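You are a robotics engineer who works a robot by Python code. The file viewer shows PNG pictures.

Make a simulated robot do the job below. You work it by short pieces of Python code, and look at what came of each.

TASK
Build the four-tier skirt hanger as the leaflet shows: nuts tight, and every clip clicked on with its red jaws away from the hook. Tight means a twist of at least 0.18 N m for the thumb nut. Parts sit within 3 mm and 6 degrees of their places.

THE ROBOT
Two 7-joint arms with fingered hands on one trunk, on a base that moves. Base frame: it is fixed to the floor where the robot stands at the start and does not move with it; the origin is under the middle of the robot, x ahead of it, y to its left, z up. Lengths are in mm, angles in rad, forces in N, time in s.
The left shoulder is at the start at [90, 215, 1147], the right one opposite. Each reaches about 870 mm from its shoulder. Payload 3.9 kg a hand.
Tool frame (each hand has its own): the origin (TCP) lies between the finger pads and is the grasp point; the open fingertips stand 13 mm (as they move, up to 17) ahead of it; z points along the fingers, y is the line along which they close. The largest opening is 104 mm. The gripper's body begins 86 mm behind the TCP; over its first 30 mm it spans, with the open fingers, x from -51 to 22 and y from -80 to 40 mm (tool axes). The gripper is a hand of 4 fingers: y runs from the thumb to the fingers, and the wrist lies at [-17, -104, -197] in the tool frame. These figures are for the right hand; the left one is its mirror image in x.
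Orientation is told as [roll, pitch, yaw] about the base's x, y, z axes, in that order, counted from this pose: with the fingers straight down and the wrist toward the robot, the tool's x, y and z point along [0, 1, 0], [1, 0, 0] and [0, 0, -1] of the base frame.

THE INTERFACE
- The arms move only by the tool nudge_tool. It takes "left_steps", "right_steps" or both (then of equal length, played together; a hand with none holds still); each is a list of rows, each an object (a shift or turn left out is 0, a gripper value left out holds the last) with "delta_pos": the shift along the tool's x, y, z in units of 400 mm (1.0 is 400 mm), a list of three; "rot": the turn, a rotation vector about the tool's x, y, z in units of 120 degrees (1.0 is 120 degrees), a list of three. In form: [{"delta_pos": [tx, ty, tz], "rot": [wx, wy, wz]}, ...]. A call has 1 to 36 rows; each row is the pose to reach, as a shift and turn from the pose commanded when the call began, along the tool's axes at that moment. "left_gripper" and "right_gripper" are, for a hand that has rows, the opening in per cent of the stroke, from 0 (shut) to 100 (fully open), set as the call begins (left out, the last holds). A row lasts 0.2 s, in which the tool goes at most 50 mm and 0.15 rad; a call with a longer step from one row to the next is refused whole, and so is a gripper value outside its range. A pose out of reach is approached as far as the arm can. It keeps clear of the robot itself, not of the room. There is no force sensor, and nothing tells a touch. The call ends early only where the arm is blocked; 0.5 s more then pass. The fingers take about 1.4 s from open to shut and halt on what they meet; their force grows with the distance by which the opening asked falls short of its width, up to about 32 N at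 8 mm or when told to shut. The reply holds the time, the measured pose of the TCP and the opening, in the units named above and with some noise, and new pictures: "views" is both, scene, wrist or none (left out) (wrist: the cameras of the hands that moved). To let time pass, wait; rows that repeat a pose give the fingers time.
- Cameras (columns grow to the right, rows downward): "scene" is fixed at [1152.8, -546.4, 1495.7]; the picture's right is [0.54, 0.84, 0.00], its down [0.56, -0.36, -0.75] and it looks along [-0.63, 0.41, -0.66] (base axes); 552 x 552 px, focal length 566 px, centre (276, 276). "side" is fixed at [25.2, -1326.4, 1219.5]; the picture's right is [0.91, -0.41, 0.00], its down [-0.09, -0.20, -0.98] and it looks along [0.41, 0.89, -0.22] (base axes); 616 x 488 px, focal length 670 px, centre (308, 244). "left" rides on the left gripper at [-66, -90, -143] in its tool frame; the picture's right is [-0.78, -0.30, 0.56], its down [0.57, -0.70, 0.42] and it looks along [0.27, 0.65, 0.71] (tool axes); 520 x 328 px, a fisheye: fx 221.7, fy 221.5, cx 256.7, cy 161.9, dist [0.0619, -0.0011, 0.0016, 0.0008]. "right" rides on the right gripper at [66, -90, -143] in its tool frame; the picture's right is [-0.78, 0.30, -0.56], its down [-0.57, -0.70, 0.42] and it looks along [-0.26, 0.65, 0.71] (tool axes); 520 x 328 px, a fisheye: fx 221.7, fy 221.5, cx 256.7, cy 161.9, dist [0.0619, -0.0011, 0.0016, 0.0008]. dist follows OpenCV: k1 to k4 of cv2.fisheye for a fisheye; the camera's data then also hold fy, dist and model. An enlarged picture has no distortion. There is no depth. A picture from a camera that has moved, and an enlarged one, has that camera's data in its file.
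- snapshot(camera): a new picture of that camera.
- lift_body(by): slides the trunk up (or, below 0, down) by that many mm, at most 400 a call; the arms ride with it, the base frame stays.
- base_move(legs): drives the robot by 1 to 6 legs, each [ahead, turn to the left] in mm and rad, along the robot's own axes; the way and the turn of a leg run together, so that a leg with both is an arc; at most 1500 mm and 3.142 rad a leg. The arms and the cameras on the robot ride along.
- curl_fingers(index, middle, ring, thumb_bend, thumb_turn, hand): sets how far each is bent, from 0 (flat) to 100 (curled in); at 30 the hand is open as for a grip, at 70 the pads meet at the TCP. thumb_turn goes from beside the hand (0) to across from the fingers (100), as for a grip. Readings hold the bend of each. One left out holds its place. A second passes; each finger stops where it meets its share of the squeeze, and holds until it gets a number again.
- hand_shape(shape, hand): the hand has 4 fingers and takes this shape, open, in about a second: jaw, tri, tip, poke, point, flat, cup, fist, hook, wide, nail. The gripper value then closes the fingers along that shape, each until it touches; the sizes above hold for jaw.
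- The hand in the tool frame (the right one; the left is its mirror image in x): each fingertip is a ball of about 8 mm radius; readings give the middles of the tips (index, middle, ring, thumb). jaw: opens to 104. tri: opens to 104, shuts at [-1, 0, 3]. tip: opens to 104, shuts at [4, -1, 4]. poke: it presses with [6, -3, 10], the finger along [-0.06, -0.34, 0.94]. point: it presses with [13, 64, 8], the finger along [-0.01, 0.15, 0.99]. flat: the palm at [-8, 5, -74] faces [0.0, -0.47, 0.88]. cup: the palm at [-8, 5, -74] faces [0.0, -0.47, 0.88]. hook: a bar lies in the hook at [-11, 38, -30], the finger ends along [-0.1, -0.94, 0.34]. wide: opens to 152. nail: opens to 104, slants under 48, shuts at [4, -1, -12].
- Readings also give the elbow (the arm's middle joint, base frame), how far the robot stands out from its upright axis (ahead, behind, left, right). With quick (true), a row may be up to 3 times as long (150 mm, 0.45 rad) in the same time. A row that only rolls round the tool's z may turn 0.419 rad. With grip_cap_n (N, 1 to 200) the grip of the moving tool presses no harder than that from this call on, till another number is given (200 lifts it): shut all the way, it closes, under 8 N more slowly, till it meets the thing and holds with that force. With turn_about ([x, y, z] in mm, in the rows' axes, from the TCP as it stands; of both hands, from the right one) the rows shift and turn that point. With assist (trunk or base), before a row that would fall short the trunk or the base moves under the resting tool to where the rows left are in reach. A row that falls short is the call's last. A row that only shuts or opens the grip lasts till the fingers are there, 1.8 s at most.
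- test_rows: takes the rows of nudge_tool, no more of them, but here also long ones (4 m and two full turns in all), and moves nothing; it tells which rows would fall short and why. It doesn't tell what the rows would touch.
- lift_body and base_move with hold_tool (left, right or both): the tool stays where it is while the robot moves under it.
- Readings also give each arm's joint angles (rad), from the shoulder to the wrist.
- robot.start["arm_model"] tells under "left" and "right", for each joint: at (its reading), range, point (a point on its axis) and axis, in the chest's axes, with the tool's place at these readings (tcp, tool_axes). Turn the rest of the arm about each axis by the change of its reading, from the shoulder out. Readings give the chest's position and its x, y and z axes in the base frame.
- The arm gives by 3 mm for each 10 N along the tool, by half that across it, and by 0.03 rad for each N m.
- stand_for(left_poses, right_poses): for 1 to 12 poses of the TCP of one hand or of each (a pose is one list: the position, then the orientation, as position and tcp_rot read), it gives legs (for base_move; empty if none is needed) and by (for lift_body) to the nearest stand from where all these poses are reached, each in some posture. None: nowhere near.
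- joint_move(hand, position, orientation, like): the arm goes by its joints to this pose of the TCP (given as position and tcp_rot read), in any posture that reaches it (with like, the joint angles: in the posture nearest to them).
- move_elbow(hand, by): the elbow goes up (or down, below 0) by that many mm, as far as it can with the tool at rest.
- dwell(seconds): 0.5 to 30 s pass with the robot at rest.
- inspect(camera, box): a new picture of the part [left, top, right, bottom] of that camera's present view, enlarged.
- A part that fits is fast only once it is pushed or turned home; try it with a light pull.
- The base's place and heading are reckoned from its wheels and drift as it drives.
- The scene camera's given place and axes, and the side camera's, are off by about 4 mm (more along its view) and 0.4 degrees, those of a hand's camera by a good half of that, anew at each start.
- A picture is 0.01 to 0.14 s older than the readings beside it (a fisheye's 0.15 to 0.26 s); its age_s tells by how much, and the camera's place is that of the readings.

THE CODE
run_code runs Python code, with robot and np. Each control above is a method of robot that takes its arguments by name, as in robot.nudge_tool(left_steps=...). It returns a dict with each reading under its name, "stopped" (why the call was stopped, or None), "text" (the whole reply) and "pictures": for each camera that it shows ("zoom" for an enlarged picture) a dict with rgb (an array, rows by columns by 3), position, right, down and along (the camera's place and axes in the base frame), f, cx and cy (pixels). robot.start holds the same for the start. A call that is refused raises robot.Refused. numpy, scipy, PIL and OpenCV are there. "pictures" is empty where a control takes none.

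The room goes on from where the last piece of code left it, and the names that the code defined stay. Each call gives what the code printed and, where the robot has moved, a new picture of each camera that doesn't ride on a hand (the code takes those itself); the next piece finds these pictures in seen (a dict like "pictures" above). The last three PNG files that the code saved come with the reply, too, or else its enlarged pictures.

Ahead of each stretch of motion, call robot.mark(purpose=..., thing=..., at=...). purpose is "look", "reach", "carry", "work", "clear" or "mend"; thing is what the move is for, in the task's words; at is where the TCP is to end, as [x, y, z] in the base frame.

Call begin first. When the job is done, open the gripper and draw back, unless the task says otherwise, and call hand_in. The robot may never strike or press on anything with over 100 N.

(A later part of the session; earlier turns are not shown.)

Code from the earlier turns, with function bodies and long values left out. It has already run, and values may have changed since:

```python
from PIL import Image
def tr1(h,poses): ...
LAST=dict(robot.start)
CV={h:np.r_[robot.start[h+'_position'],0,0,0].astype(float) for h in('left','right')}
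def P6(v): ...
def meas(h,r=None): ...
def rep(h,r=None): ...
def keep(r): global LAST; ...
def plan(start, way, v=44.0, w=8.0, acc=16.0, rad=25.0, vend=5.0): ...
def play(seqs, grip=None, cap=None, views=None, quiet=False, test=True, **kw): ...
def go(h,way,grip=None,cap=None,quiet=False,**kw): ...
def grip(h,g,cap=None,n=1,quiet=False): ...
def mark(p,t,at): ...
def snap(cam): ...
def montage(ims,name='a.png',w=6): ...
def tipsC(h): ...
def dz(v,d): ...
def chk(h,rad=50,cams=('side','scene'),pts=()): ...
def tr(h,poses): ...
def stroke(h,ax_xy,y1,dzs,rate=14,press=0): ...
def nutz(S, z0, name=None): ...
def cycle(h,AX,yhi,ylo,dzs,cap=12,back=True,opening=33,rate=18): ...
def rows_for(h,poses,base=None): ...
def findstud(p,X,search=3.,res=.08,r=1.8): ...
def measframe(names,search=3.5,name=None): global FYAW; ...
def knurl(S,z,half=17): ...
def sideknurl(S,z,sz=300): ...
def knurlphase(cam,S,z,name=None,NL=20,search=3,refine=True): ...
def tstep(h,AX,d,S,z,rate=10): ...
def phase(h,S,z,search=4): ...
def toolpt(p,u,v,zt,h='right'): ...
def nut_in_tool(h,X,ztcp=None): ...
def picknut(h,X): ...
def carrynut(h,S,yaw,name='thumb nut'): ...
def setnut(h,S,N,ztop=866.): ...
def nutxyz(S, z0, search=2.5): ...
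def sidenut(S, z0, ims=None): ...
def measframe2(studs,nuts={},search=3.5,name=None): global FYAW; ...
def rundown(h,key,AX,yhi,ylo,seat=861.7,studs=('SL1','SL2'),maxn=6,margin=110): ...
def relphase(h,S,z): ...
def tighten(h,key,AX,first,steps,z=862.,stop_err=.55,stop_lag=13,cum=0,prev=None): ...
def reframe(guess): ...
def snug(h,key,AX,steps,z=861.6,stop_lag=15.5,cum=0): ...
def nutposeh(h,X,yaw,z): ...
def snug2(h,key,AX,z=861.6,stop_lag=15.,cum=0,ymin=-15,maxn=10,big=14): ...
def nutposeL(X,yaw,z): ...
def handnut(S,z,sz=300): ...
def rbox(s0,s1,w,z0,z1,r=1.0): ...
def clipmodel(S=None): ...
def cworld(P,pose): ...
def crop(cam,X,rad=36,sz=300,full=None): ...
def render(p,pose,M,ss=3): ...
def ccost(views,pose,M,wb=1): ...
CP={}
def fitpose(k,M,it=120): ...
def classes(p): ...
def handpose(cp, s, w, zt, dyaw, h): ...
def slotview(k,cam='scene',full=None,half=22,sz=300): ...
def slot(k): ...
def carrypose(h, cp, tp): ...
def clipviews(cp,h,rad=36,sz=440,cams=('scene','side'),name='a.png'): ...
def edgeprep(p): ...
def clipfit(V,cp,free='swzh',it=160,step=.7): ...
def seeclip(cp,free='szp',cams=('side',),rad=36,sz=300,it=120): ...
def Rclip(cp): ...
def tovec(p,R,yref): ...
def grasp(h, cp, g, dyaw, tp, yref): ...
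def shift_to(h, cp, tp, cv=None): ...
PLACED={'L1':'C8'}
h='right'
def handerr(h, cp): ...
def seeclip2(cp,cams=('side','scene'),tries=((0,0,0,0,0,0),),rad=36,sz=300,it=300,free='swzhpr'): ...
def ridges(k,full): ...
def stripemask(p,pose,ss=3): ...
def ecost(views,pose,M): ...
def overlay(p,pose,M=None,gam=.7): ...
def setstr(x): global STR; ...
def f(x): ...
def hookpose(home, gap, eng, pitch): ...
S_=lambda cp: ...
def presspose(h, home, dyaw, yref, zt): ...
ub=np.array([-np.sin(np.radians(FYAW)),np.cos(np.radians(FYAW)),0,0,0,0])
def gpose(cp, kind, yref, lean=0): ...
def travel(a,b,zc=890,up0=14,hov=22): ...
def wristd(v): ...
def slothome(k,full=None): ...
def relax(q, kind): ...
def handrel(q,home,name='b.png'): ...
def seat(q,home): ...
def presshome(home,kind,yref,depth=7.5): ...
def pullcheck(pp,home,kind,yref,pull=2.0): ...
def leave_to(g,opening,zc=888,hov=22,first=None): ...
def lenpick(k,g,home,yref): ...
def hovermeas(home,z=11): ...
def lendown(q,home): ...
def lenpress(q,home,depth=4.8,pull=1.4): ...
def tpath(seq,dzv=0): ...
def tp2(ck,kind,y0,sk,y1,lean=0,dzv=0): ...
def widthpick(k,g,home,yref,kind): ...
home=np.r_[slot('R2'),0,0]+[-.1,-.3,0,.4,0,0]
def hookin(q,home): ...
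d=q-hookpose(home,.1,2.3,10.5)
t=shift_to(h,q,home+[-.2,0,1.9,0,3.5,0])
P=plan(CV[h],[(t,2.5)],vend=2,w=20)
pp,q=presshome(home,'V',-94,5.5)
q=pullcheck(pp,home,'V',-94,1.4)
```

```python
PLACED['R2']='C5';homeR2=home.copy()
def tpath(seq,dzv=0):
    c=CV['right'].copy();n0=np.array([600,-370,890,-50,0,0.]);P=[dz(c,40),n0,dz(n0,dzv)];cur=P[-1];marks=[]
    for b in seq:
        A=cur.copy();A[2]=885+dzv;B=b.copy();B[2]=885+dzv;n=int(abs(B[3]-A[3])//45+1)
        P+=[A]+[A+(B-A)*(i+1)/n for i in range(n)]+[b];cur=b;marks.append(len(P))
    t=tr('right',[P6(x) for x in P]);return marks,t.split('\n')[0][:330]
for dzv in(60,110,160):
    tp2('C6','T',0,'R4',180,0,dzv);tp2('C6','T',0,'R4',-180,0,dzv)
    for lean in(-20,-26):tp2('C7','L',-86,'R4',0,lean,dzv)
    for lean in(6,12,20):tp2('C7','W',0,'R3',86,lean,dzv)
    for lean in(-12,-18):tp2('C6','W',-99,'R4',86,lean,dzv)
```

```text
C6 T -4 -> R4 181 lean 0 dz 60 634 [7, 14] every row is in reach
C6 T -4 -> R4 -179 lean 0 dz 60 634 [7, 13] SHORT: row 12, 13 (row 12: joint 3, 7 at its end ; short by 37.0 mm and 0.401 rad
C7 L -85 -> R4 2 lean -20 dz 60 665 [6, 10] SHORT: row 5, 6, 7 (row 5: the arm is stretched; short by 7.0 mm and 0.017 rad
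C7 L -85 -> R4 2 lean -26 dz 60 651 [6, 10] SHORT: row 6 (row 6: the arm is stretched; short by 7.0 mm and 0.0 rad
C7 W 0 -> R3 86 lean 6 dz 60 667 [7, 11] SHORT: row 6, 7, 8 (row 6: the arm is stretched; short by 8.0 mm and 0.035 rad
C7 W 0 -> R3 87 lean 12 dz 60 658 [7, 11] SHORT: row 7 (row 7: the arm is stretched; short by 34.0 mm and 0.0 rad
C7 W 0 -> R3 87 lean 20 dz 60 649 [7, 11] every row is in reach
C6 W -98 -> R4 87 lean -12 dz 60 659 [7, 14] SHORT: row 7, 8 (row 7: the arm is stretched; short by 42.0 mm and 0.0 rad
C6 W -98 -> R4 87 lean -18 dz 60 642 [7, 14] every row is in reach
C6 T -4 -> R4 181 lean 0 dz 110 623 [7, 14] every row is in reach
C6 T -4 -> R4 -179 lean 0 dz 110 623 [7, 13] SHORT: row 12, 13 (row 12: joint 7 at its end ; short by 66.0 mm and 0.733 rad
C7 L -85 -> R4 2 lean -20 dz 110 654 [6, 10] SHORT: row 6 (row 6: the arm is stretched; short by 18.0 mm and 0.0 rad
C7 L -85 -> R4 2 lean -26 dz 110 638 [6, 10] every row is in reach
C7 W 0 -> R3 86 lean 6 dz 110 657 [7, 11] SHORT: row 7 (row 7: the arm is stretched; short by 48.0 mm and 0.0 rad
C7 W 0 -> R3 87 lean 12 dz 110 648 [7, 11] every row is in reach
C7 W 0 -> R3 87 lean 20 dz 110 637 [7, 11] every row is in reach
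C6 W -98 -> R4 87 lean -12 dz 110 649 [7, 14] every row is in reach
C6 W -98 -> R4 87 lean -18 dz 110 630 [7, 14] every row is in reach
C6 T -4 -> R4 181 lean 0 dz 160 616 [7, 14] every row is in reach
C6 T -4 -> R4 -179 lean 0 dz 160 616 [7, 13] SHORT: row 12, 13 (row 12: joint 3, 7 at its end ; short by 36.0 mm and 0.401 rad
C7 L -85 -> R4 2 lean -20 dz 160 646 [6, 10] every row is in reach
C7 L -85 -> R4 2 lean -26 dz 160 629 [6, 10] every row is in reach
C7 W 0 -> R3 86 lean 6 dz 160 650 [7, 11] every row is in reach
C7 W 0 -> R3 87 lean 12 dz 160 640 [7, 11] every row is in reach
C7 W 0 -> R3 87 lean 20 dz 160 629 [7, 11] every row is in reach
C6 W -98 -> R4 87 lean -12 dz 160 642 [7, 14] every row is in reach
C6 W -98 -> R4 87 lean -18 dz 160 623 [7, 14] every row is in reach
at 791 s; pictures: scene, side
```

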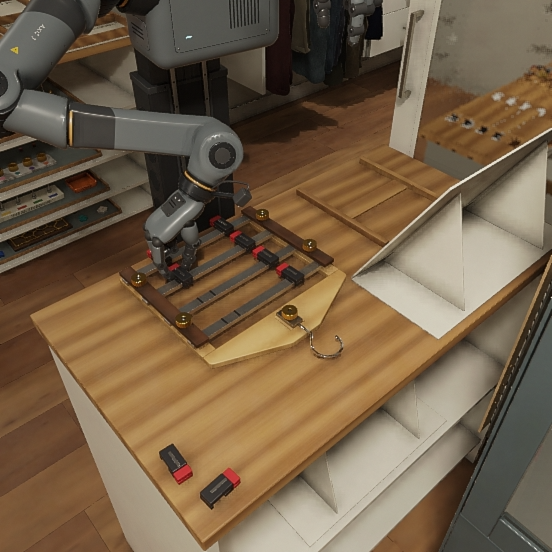

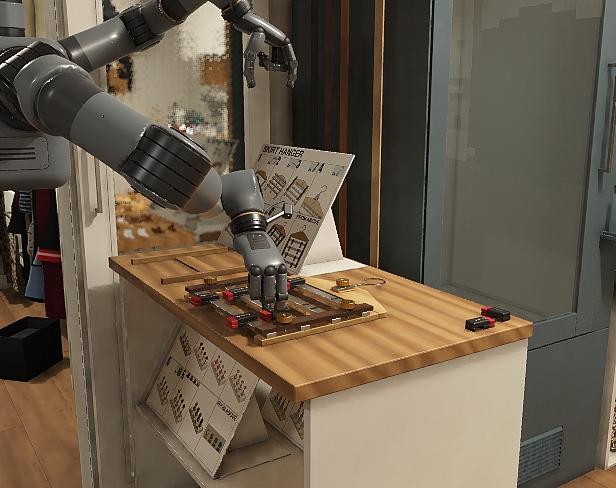

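```python
k='C6';g=gpose(CP[k],'T',0)+[.8,0,0,0,0,0];mark('reach','clip',g)
c0=CV[h].copy();top=dz(g,120+32);a=dz(c0,50);m=np.array([600,-370,960,-50,0,0.])
play({h:[c0,c0]+list(plan(c0,[(dz(c0,14),10),(a,25),m,top],rad=40))},grip=55,cap=12)
q2,ims=seeclip2(homeR2,it=300);print('R2',q2-homeR2)
z0=LAST['chest position'][2];e0=meas(h)-CV[h];eL=meas('left')-CV['left']
r=keep(robot.lift_body(by=-120));print(r['chest position'][2]-z0,r['stopped'])
for hh in CV:CV[hh]=dz(CV[hh],-120)
rep(h);rep('left');print(e0,eL)
e,im=handerr(h,CP[k]);print('true-CV',e);montage(ims+[im],'b.png')
V=clipviews(CP[k],h,rad=45,name='c.png');chk(h,45,cams=('side',))
```

```text
right t 796.5 meas [ 755.8  -445.3   987.9    -4.07   -0.06   -0.11] err [-3.48  0.76  1.8  -0.21 -0.06 -0.11] open 58.6 stopped None
   tips [[10.1, 35.5, 5.5], [-10.9, -4.8, -45.9], [-29.9, -7.5, -54.0], [0.2, -36.8, 2.8]] bend [49.0, 93.0, 95.0, 47.0, 100.0] q [1.114, 1.044, -1.077, 0.983, 1.326, -0.852, 0.284] elbow [301.3, -414.1, 1209.5] chest [0.9, -0.7, 1229.2]
  fit {'s': -0.23, 'w': 0.15, 'z': 0.03, 'h': 0.27, 'p': 0.31, 'r': 1.21} score 806.7
R2 [ 0.25 -0.11  0.03  0.27  0.31  1.21]
-118.5 None
right t 798.5 meas [ 756.2  -445.4   869.4    -4.07   -0.17   -0.11] err [-3.08  0.66  3.3  -0.21 -0.17 -0.11] open 58.6 stopped None
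   tips [[10.1, 35.5, 5.5], [-10.9, -4.8, -45.9], [-29.9, -7.5, -54.0], [0.2, -36.8, 2.8]] bend [49.0, 93.0, 95.0, 47.0, 100.0] q [1.127, 1.051, -1.108, 0.986, 1.344, -0.84, 0.291] elbow [302.4, -415.5, 1092.7] chest [-0.1, -0.2, 1110.7]
left t 798.5 meas [ 528.3   -31.   1122.1     0.17   -0.23    0.34] err [-1.7  -1.    2.1   0.17 -0.23  0.34] open 64.0 stopped None
   tips [[-10.1, 38.3, 3.7], [11.4, -2.7, -45.6], [29.4, -7.1, -53.4], [0.2, -40.5, 2.4]] bend [47.0, 93.0, 95.0, 44.0, 99.0] q [1.826, 0.829, -1.115, 1.602, -1.791, 1.614, -1.99] elbow [341.8, 307.8, 1249.2] chest [-0.1, -0.2, 1110.7]
[-3.48  0.76  1.8  -0.21 -0.06 -0.11] [-0.8  -1.3   0.8   0.17 -0.11  0.34]
  fit {'s': 0.26, 'w': -0.43, 'h': 0.33} score 412.3
true-CV [-2.15 -0.84]
at 798 s; pictures: scene, side, b.png, c.png, a.png
```

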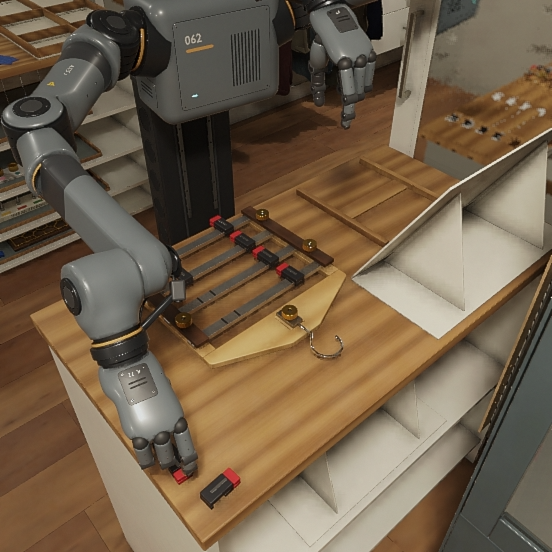

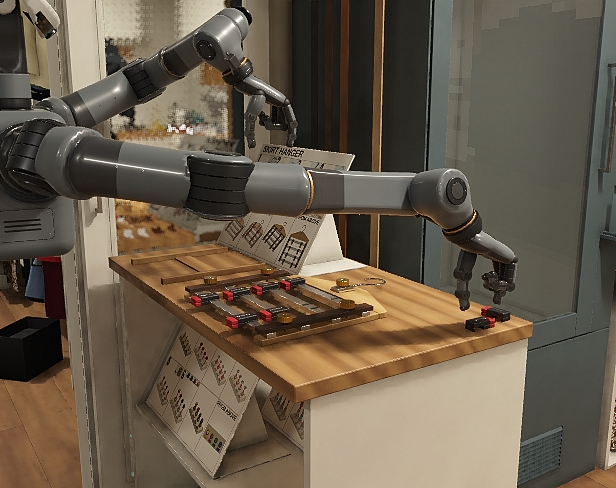

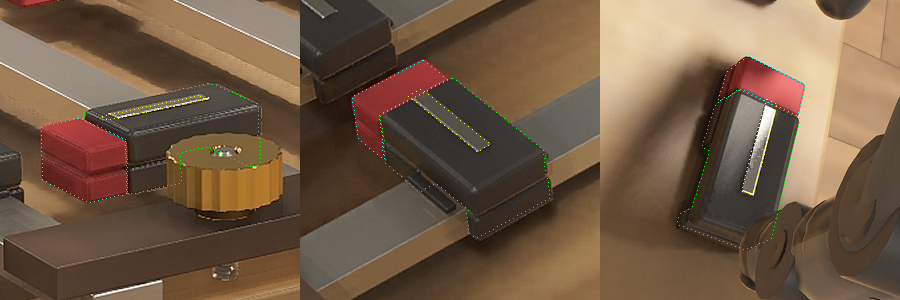

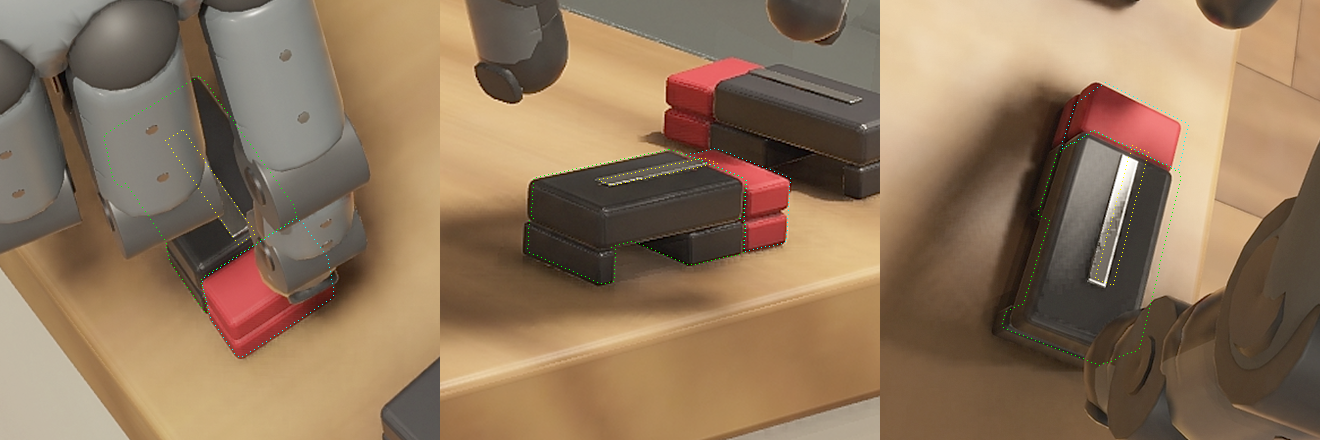

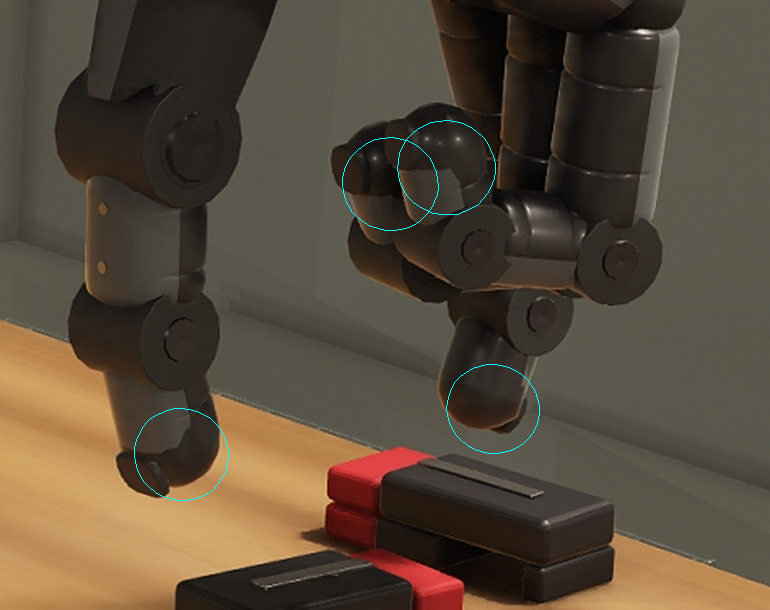

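```python
for hh in CV:CV[hh]=dz(CV[hh],1.5)
g=dz(g,-.9)
go(h,[(dz(g,9),8),(g,5)],rad=2,vend=3,quiet=True);grip(h,0,cap=18)
cp=np.r_[CP[k],0,0];q,ims=seeclip2(cp,tries=((0,0,0,0,0,0),(0,0,.4,3,0,0),(-1,0,0,2,0,0)));print('in grip',q-cp,(tipsC(h)[::3]-q[:3])@Rclip(q))
V=clipviews(q,h,rad=36,name='b.png')
home=np.r_[slot('R4'),0,0]+[-.1,.1,0,.5,0,0]
t=shift_to(h,relax(q,'T'),home);t[3]+=360*round((180-t[3])/360);print(t)
way=travel(CV[h],t,888,hov=12);P=plan(CV[h],way,rad=24);print(len(P),tr1(h,[P6(x) for x in P[::2]]+[P6(dz(t,-5))]))
```

```text
right t 801.0 meas [ 755.7  -445.8   833.4    -4.07   -0.06   -0.11] err [-3.58  0.26  0.2  -0.21 -0.06 -0.11] open 42.1 stopped None
   tips [[9.0, 27.6, 4.7], [-11.3, -2.9, -50.8], [-30.0, -7.1, -59.0], [-1.6, -31.8, 2.3]] bend [55.0, 96.0, 99.0, 54.0, 100.0] q [1.084, 1.007, -1.112, 0.942, 1.33, -0.784, 0.283] elbow [304.0, -409.9, 1075.6] chest [0.3, 0.9, 1109.6]
  fit {'s': 0.52, 'w': 0.5, 'z': -0.56, 'h': -1.28, 'p': -0.57, 'r': -3.53} score 625.9
  fit {'s': 1.06, 'w': -0.17, 'z': -0.97, 'h': -0.43, 'p': -0.04, 'r': -1.83} score 615.1
  fit {'s': 1.43, 'w': -0.86, 'z': -0.19, 'h': 0.57, 'p': 0.26, 'r': -2.06} score 616.6
in grip [ 0.48  0.53 -0.56 -1.28 -0.57 -3.53] [[ 41.8    0.26   8.58]
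 [-18.41  -3.28  11.37]]
relax -1.7
[ 563.9  -250.41  845.95  184.55    0.89    3.46]
31 every row is in reach
at 801 s; pictures: scene, side, b.png
```

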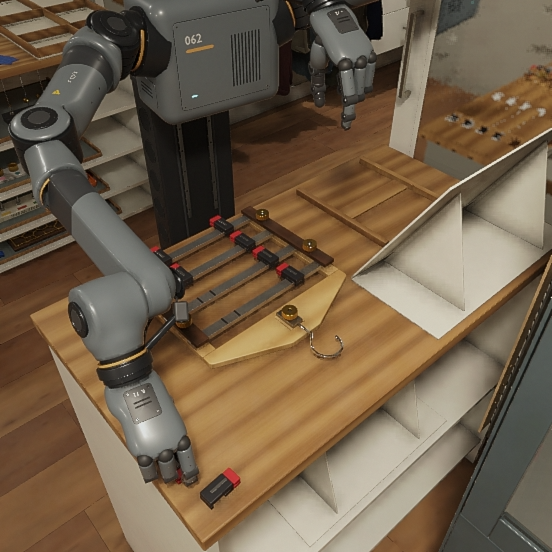

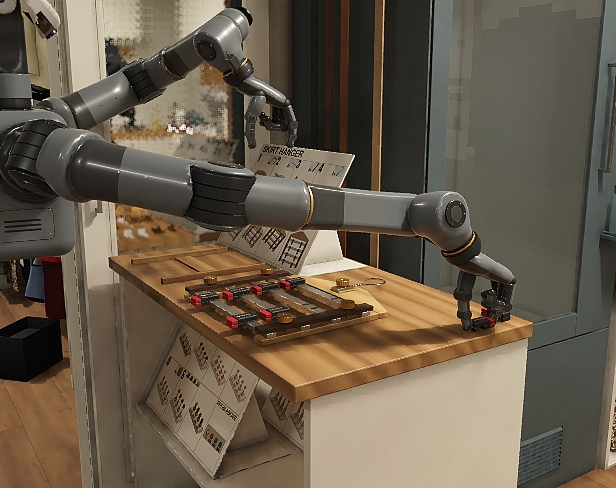

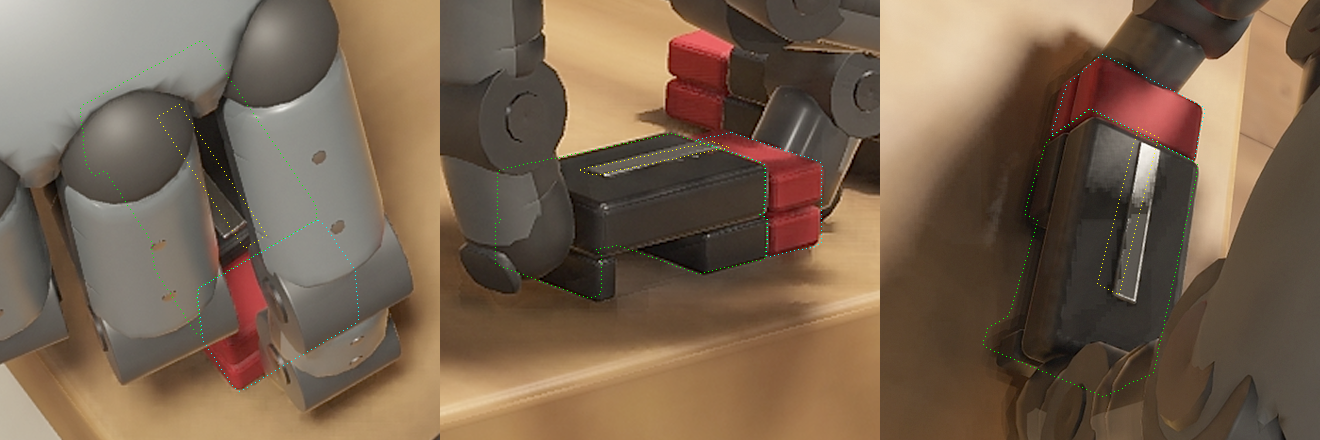

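```python
qn=cp+[.8,0,0,.6,0,0]
t=shift_to(h,qn,home);t[3]+=360*round((180-t[3])/360);mark('carry','clip',t)
go(h,travel(CV[h],t,888,hov=13),rad=24)
fs=snap('scene')
for kk in('R3','R4'):
    X,sc,ln=ridges(kk,fs);print(kk,X-slot(kk)[:2],sc,ln)
q=hovermeas(home,12)
Image.fromarray(slotview('R4',full=fs,sz=440)).save('b.png')
```

```text
right t 807.7 meas [ 561.6  -252.1   859.1   180.89    0.      0.46] err [-3.38  0.02  0.2  -0.04  0.    0.46] open 41.3 stopped None
   tips [[9.0, 27.6, 4.7], [-10.6, -1.7, -57.0], [-30.0, -3.6, -65.3], [0.3, -32.5, 3.0]] bend [55.0, 100.0, 100.0, 56.0, 100.0] q [1.429, 0.88, -1.456, 1.23, 2.059, -1.923, -2.503] elbow [347.1, -351.6, 1136.3] chest [0.1, 1.1, 1109.2]
R3 [-0.35 -0.01] 0.46 16.8
R4 [-0.17  0.12] 0.48 16.6
  fit {'s': -0.88, 'w': -0.95, 'z': 0.04, 'h': 0.8, 'p': 0.02, 'r': 1.44} score 830.2
  fit {'s': -0.05, 'w': 0.79, 'z': 0.62, 'h': 0.92, 'p': -0.03, 'r': 1.06} score 829.4
  fit {'s': -1.92, 'w': -2.92, 'z': -0.29, 'h': 0.45, 'p': 0.04, 'r': -0.18} score 788.4
  fit {'s': -2.33, 'w': -0.79, 'z': 0.05, 'h': -0.93, 'p': 0.01, 'r': 1.06} score 829.5
  fit {'s': 0.64, 'w': -1.19, 'z': 0.1, 'h': 2.86, 'p': 0.15, 'r': 1.32} score 829.4
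hover [ 0.71  1.09 12.04  0.8   0.02  1.44]
  fit {'s': -0.48, 'w': 0.01, 'h': 0.36} score 407.9
[-3.53  0.08  0.    0.36  0.    0.  ]
at 808 s; pictures: scene, side, a.png, c.png, b.png
```

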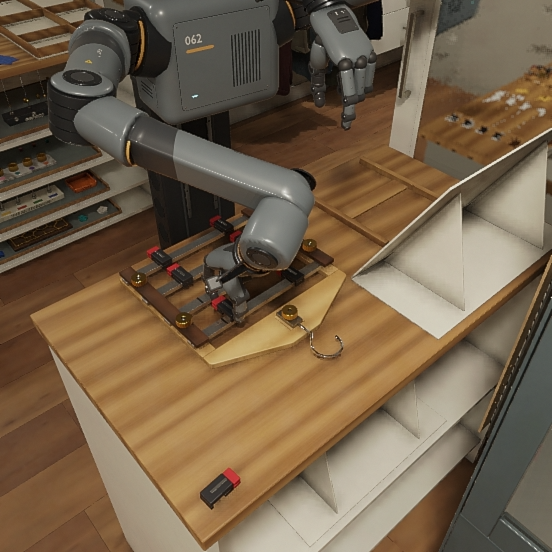

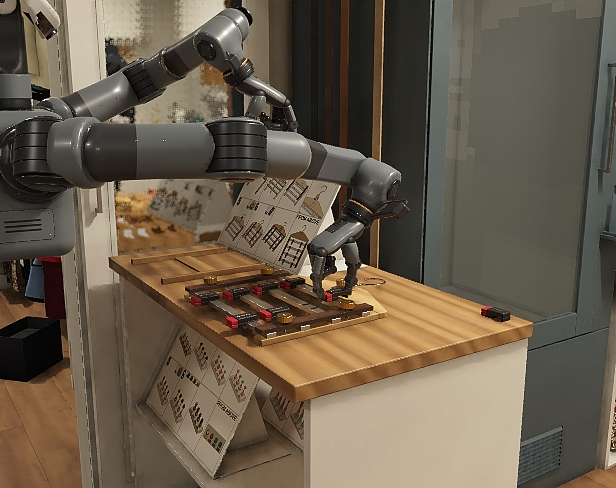

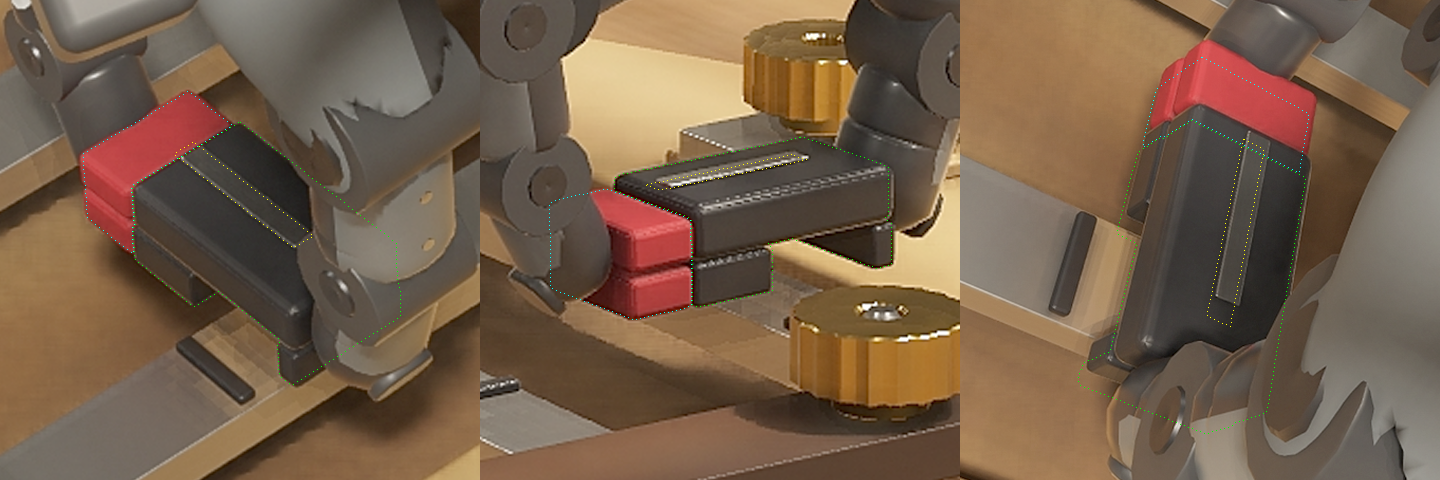

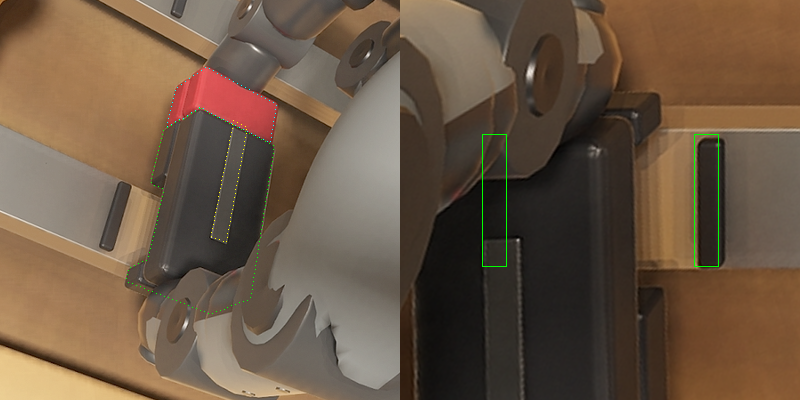

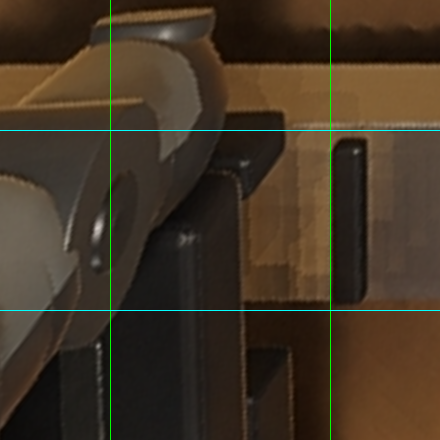

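```python
q=lendown(q,home)
d=q-home
assert abs(d[:2]).max()<1.2 and 1.8<d[2]<4.6 and abs(d[3:]).max()<3
tH,q=lenpress(q,home)
```

```text
right t 809.1 meas [ 562.9  -254.3   850.    180.38   -0.11   -1.43] err [-1.46 -0.93  0.44  0.24  0.14 -0.01] open 41.3 stopped None
   tips [[9.0, 27.6, 4.7], [-10.6, -1.7, -57.0], [-30.0, -3.6, -65.3], [0.3, -32.5, 3.0]] bend [55.0, 100.0, 100.0, 56.0, 100.0] q [1.407, 0.883, -1.445, 1.223, 2.063, -1.906, -2.52] elbow [342.6, -358.3, 1128.5] chest [0.4, 1.0, 1109.2]
  fit {'s': 0.16, 'w': -0.33, 'z': 0.56, 'h': 0.42, 'p': 0.34, 'r': -0.42} score 749.7
  fit {'s': 0.62, 'w': 0.58, 'z': 0.55, 'h': 0.44, 'p': 0.34, 'r': -0.49} score 749.9
  fit {'s': -0.36, 'w': -1.14, 'z': 0.61, 'h': 0.26, 'p': 0.54, 'r': -0.21} score 748.4
on bar [-0.21  0.32  3.25  0.44  0.34 -0.49]
  fit {'s': 0.41, 'w': -0.4, 'h': -0.13} score 400.0
[-3.48 -0.68  0.   -0.13  0.    0.  ]
right t 809.9 meas [ 562.8  -253.2   844.1   180.38    0.17   -1.32] err [-1.7   0.38  2.59  0.24  0.43  0.1 ] open 41.8 stopped None
   tips [[9.0, 27.6, 4.7], [-10.6, -1.7, -57.0], [-30.0, -3.6, -65.3], [0.3, -32.5, 3.0]] bend [55.0, 100.0, 100.0, 56.0, 100.0] q [1.4, 0.876, -1.445, 1.215, 2.053, -1.901, -2.525] elbow [346.3, -356.8, 1129.3] chest [0.9, 1.2, 1110.7]
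  fit {'s': -0.12, 'w': 0.01, 'z': 0.02, 'h': 0.44, 'p': 0.31, 'r': 1.26} score 733.2
  fit {'s': -0.08, 'w': 0.09, 'z': -1.16, 'h': 0.43, 'p': 0.36, 'r': 1.28} score 732.6
pressed [0.12 0.01 0.02 0.44 0.31 1.26]
right t 810.6 meas [ 561.7  -254.2   847.5   180.44   -0.17   -1.43] err [-2.8  -0.62 -0.21  0.3   0.09 -0.01] open 41.6 stopped None
   tips [[9.0, 27.6, 4.7], [-10.6, -1.7, -57.0], [-30.0, -3.6, -65.3], [0.3, -32.5, 3.0]] bend [55.0, 100.0, 100.0, 56.0, 100.0] q [1.4, 0.88, -1.442, 1.22, 2.056, -1.906, -2.522] elbow [348.3, -356.6, 1129.5] chest [-0.9, 0.6, 1110.2]
  fit {'s': -0.09, 'w': 0.04, 'z': 0.03, 'h': 0.37, 'p': 0.2, 'r': 1.2} score 735.5
  fit {'s': -0.12, 'w': 0.02, 'z': -1.76, 'h': 0.42, 'p': 0.31, 'r': 1.29} score 736.3
pulled [ 0.12 -0.    0.04  0.42  0.31  1.29]
at 811 s; pictures: scene, side, b.png, a.png
```

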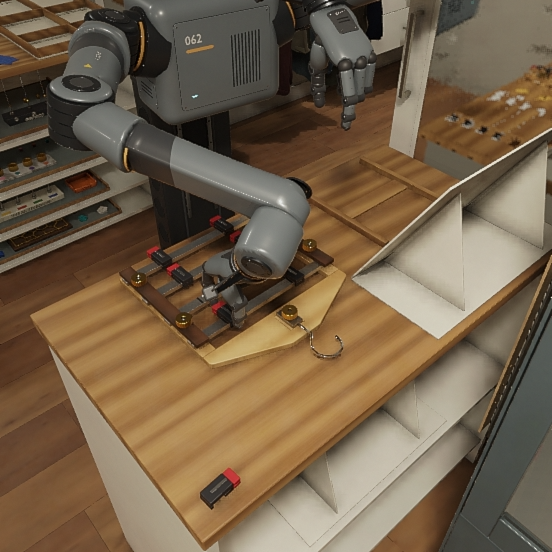

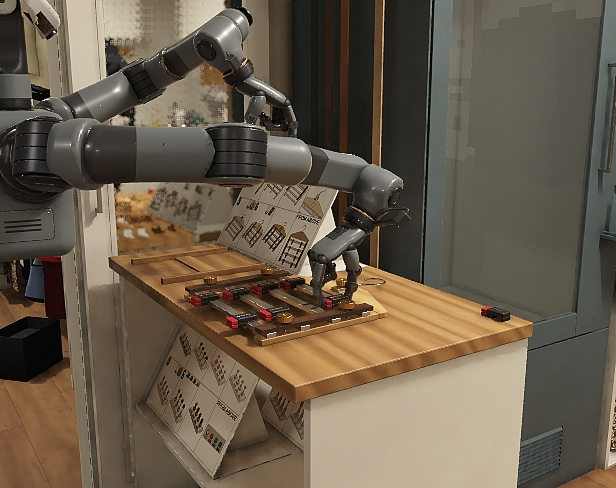

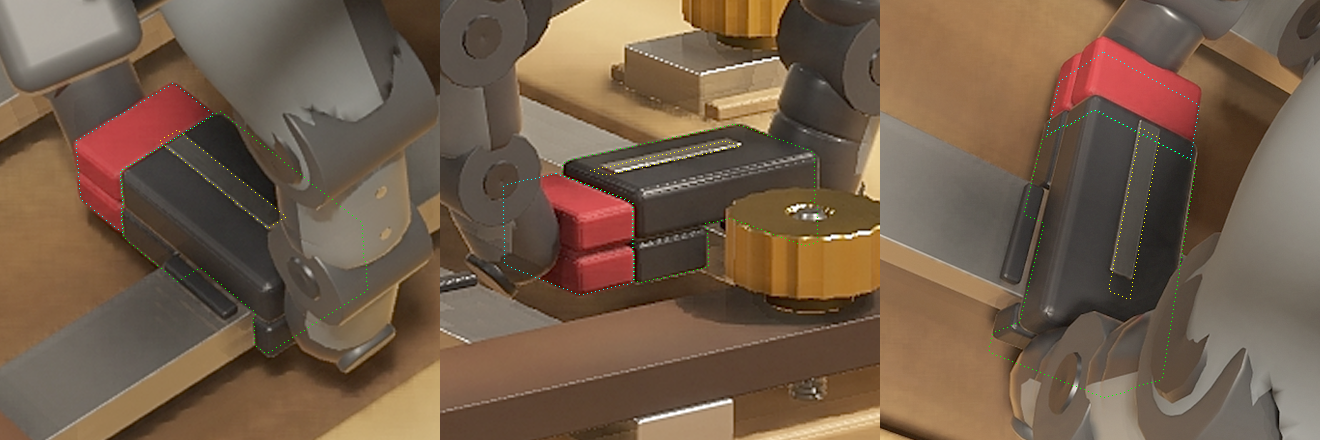

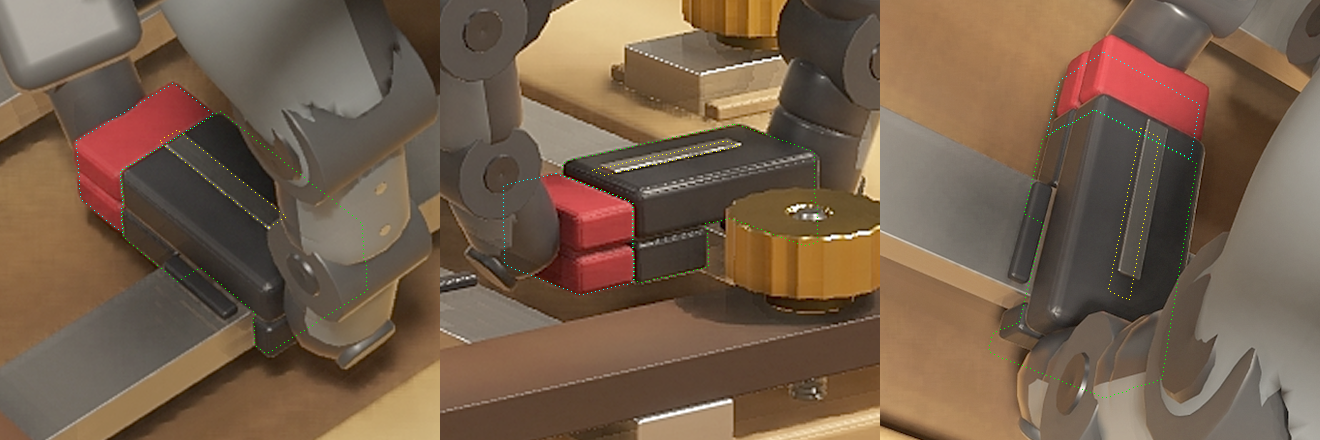

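```python
PLACED['R4']='C6';homeR4=home.copy()
k='C7';CP[k]+=[.1,.1,0,0];g=gpose(CP[k],'W',0,15)+[.8,0,-.6,0,0,0];print(g,wristd(g))
c0=CV[h].copy();P=plan(c0,travel(c0,g,888,hov=24),rad=24);print(len(P),tr1(h,[P6(x) for x in P[::2]]+[P6(P[-1]),P6(g)]))
leave_to(g,55,hov=24)
e,im=handerr(h,CP[k]);print('true-CV',e)
q2,ims=seeclip2(homeR4,it=300);print('R4',q2-homeR4);montage(ims+[im],'b.png')
V=clipviews(CP[k],h,rad=45,name='c.png');chk(h,45,cams=('side',));print(tr1(h,[P6(g)]))
```

```text
[ 819.04 -406.03  835.94   -0.11   -3.34  -14.63] (array([ 704., -372., 1024.]), 644)
30 every row is in reach
right t 818.4 meas [ 816.7  -404.3   860.7     0.06   -3.38  -14.5 ] err [-2.34  1.73  0.76  0.17 -0.04  0.14] open 58.6 stopped None
   tips [[10.4, 35.1, 4.9], [-11.4, -2.3, -45.7], [-29.5, -7.6, -54.4], [0.5, -37.1, 3.0]] bend [48.0, 93.0, 95.0, 47.0, 100.0] q [1.536, 0.726, -2.119, 0.679, 1.822, -0.511, 0.342] elbow [365.7, -315.0, 1138.4] chest [1.1, -0.1, 1112.9]
  fit {'s': 0.27, 'w': -0.34, 'h': 0.28} score 380.3
true-CV [-3.28  0.17]
  fit {'s': -0.12, 'w': 0.2, 'z': 0.08, 'h': -0.28, 'p': 0.39, 'r': 1.35} score 612.4
R4 [ 0.15 -0.18  0.08 -0.28  0.39  1.35]
every row is in reach
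at 818 s; pictures: scene, side, b.png, c.png, a.png
```

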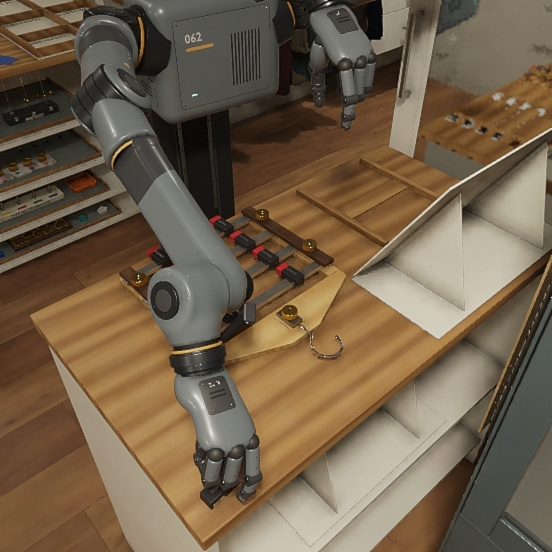

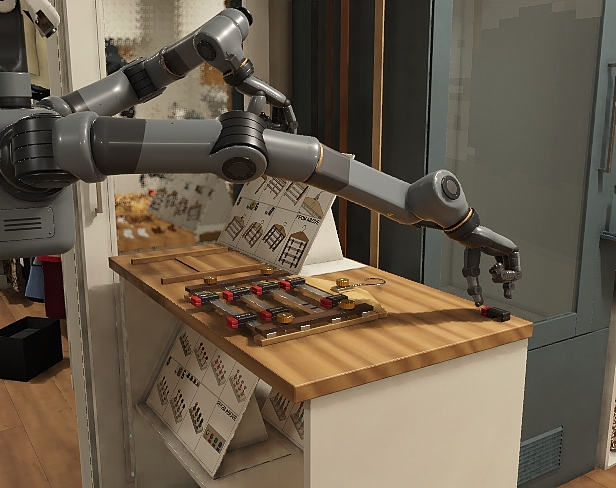

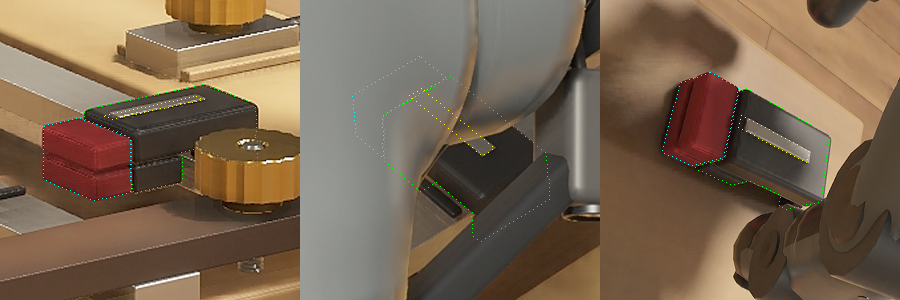

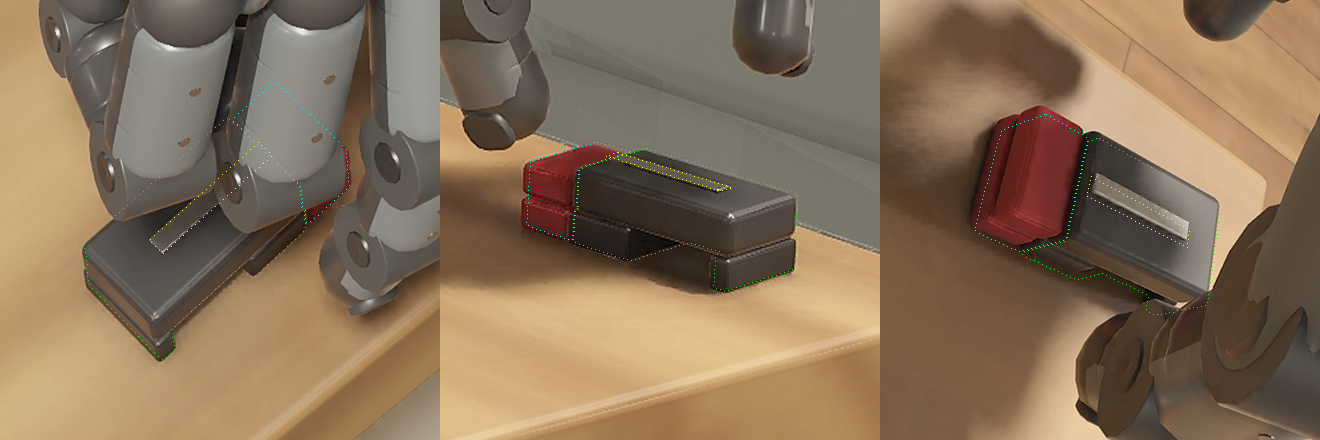

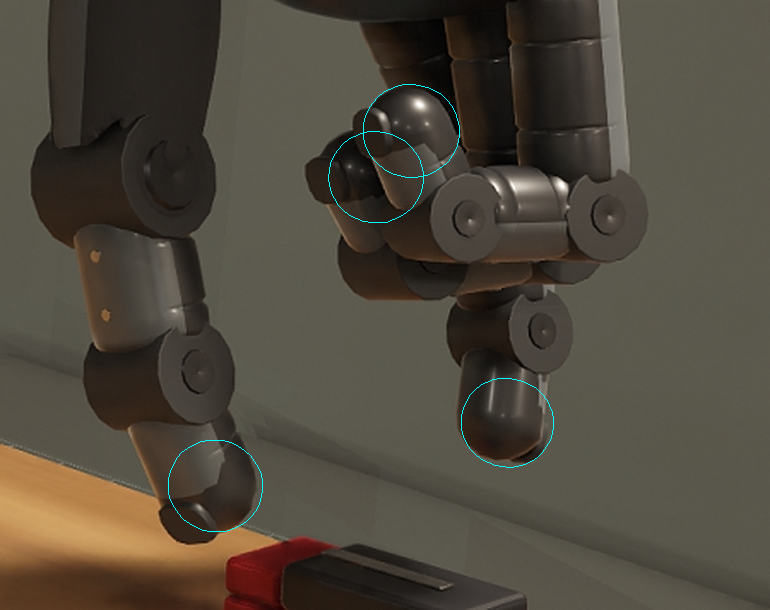

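```python
home=np.r_[slot('R3'),0,0]+[-.3,0,0,.4,0,0]
g=g+[.5,-.3,0,0,0,0]
def widthpick(k,g,home,yref,kind):
    go(h,[(dz(g,10),6),(g,5)],grip=31,cap=10,rad=2,vend=3,quiet=True);grip(h,0,cap=10)
    cp=np.r_[CP[k],0,0];q,ims=seeclip2(cp,tries=((0,0,0,0,0,0),(0,0,0.4,5,0,0),(-1,0,.4,4,0,0)));print('in grip',q-cp,(tipsC(h)[::3]-q[:3])@Rclip(q))
    clipviews(q,h,rad=36,name='b.png')
    assert 13<LAST['right_opening']<22 and abs((q-cp)[:3]).max()<3.5 and abs((q-cp)[3:]).max()<9
    qr=relax(q,kind);HOV=hookpose(home,2.5,-4.8,9)
    t=shift_to(h,qr,HOV);t[3]+=360*round((yref-t[3])/360);mark('carry','clip',dz(t,-7))
    go(h,travel(CV[h],t,890,hov=0),rad=22)
    q,ims=seeclip2(HOV,tries=((0,0,0,0,0,0),(1,0,-1,3,0,0),(-1,0,-2,-3,0,0),(0,2,-1.5,0,0,0),(0,-2,-1.5,0,0,0)));print('hover',q-HOV)
    clipviews(q,h,rad=36,sz=480);return q
q=widthpick(k,g,home,86,'W')
fs=snap('scene');X,sc,ln=ridges('R3',fs);print(X-slot('R3')[:2],sc,ln)
Image.fromarray(slotview('R3',full=fs,sz=440)).save('c.png')
```

```text
right t 821.1 meas [ 817.1  -405.1   836.2     0.     -3.44  -14.61] err [-2.44  1.23  0.26  0.11 -0.1   0.02] open 17.5 stopped None
   tips [[7.7, 14.1, 4.0], [-10.8, -2.2, -50.5], [-30.2, -7.0, -59.2], [-1.6, -17.5, 2.5]] bend [65.0, 96.0, 98.0, 62.0, 100.0] q [1.466, 0.674, -2.072, 0.585, 1.824, -0.504, 0.3] elbow [363.1, -305.3, 1114.3] chest [1.2, -0.0, 1112.9]
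  fit {'s': -0.91, 'w': -1.21, 'z': 0.09, 'h': 2.06, 'p': -1.29, 'r': 3.81} score 634.0
  fit {'s': -0.77, 'w': -0.83, 'z': -0.13, 'h': -2.21, 'p': -1.19, 'r': 3.01} score 630.4
  fit {'s': -1.12, 'w': -1.65, 'z': -0.03, 'h': 0.63, 'p': -1.26, 'r': 2.85} score 625.5
in grip [ 1.38 -0.63  0.09  2.06 -1.29  3.81] [[ 17.47 -16.76  11.52]
 [ 17.2   16.21  11.29]]
relax -3.0
right t 825.3 meas [ 492.1  -268.3   859.1    89.5    -8.88  -23.89] err [-2.57  0.37 -0.23  0.17  0.16  0.17] open 16.7 stopped None
   tips [[7.7, 14.1, 4.0], [-11.2, -2.4, -57.0], [-29.6, -5.1, -63.5], [0.5, -18.2, 2.4]] bend [65.0, 100.0, 100.0, 62.0, 100.0] q [1.44, 1.808, -1.716, 2.11, 2.604, -0.576, -1.775] elbow [138.9, -495.1, 1200.1] chest [0.5, -0.1, 1108.5]
  fit {'s': -0.79, 'w': -0.99, 'z': -1.82, 'h': 2.1, 'p': 0.43, 'r': -2.47} score 688.6
  fit {'s': 0.21, 'w': -1.17, 'z': -0.74, 'h': -0.94, 'p': 0.57, 'r': -2.75} score 690.3
  fit {'s': -1.65, 'w': -0.91, 'z': 0.26, 'h': 5.04, 'p': 0.55, 'r': -2.68} score 689.7
  fit {'s': -0.34, 'w': 1.04, 'z': -0.24, 'h': 2.06, 'p': 0.6, 'r': -2.39} score 688.8
  fit {'s': -1.04, 'w': -2.94, 'z': -0.23, 'h': 2.05, 'p': 0.57, 'r': -2.69} score 690.1
hover [ 0.54  1.09 -1.74  2.06  0.57 -2.75]
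[-0.75 -0.07] 0.67 17.4
at 825 s; pictures: scene, side, b.png, a.png, c.png
```

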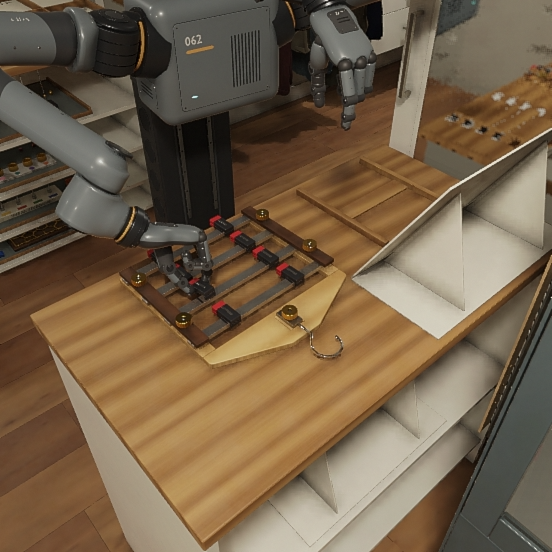

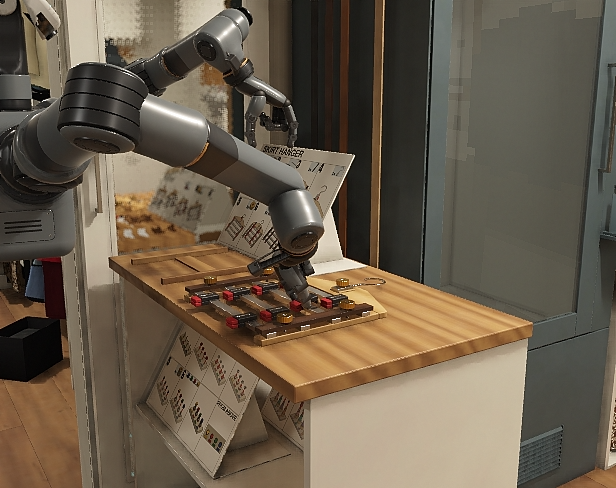

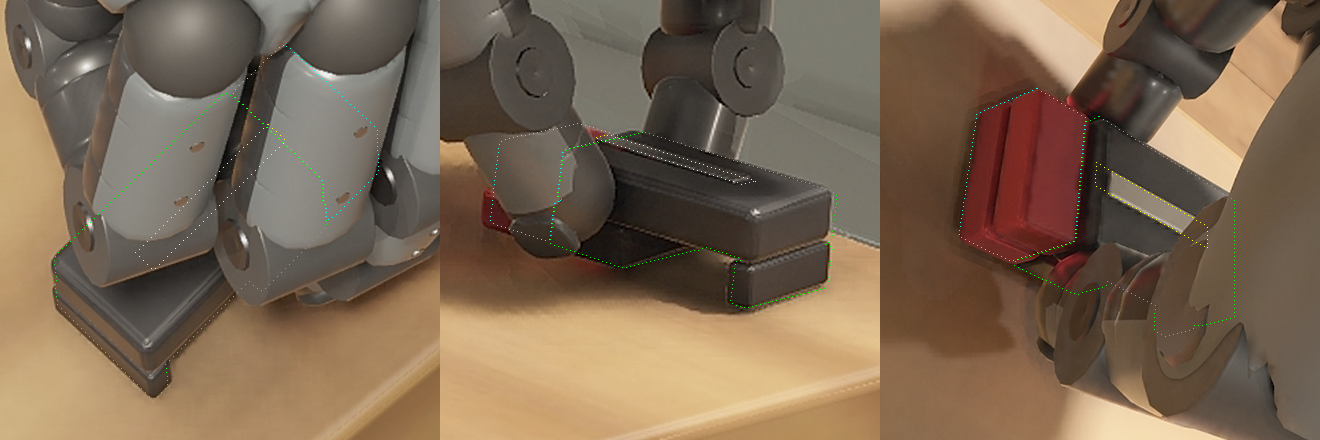

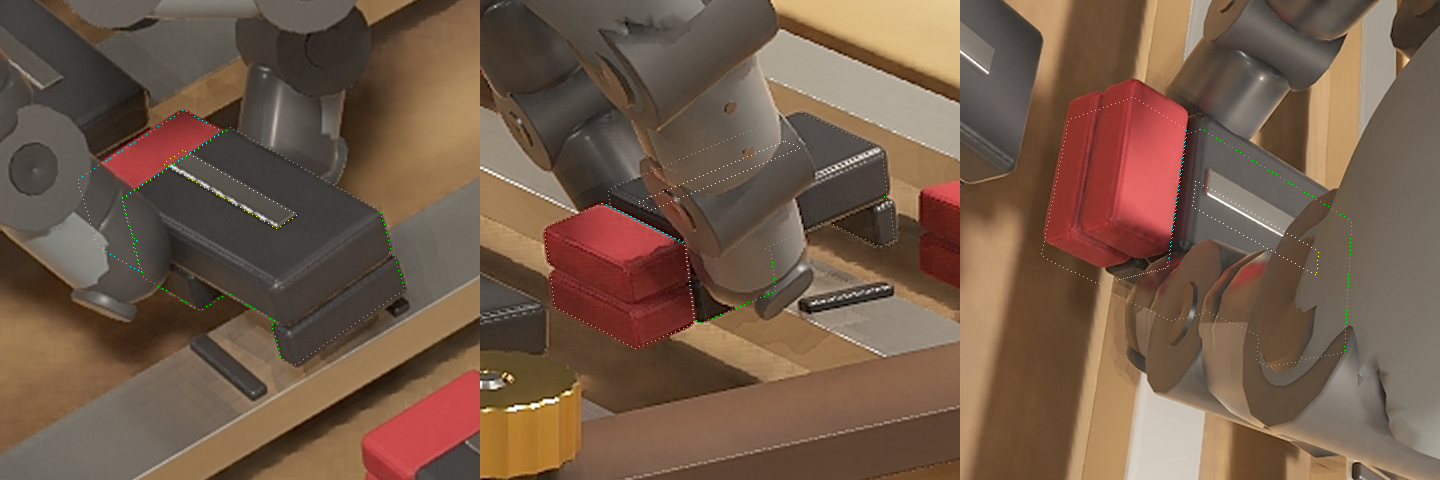

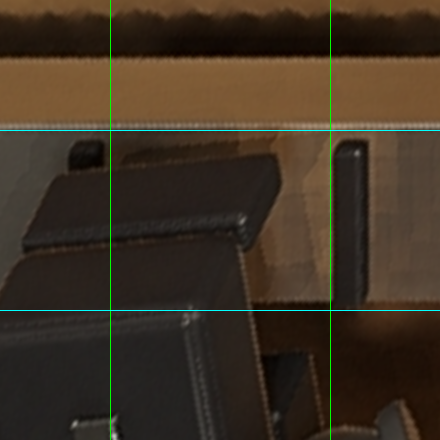

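```python
q=hookin(q,home)
d=q-hookpose(home,.1,2.3,10.5)
assert abs(d[:3]).max()<1.5 and abs(d[3:]).max()<4.5
q=seat(q,home)
```

```text
right t 826.3 meas [ 494.2  -268.5   852.9    87.26   -6.42  -25.5 ] err [-1.75 -0.52 -1.05  0.27  0.18  0.07] open 16.7 stopped None
   tips [[7.7, 14.1, 4.0], [-11.2, -2.4, -57.0], [-29.6, -5.1, -63.5], [0.5, -18.2, 2.4]] bend [65.0, 100.0, 100.0, 62.0, 100.0] q [1.447, 1.819, -1.738, 2.176, 2.463, -0.483, -1.658] elbow [136.4, -493.5, 1202.4] chest [0.4, -0.1, 1108.5]
  fit {'s': 0.11, 'w': 0.18, 'z': 0.27, 'h': 0.46, 'p': -0.4, 'r': 0.59} score 718.4
  fit {'s': 0.13, 'w': 0.07, 'z': 1.23, 'h': -2.63, 'p': 1.59, 'r': 0.16} score 717.3
  fit {'s': 0.05, 'w': 0.05, 'z': 0.25, 'h': 3.41, 'p': -0.35, 'r': 0.06} score 718.2
off aim [-0.08 -0.2   0.27  0.46 -0.4   0.59]
right t 827.4 meas [ 496.8  -268.1   850.2    85.89   -5.33  -18.11] err [-1.1  -0.6  -0.62  0.08  0.07 -0.11] open 16.7 stopped None
   tips [[7.7, 14.1, 4.0], [-11.2, -2.4, -57.0], [-29.6, -5.1, -63.5], [0.5, -18.2, 2.4]] bend [65.0, 100.0, 100.0, 62.0, 100.0] q [1.555, 1.749, -1.827, 2.107, 2.436, -0.578, -1.522] elbow [152.8, -491.7, 1205.7] chest [0.6, 0.1, 1108.6]
  fit {'s': -0.25, 'w': 0.11, 'z': 0.04, 'h': -0.33, 'p': 0.93, 'r': 0.22} score 655.4
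  fit {'s': -0.36, 'w': 0.06, 'z': -1.4, 'h': -1.47, 'p': -2.72, 'r': -0.16} score 653.2
seated [ 0.26 -0.07  1.64 -0.33  3.43  0.22]
at 827 s; pictures: scene, side, b.png, a.png
```

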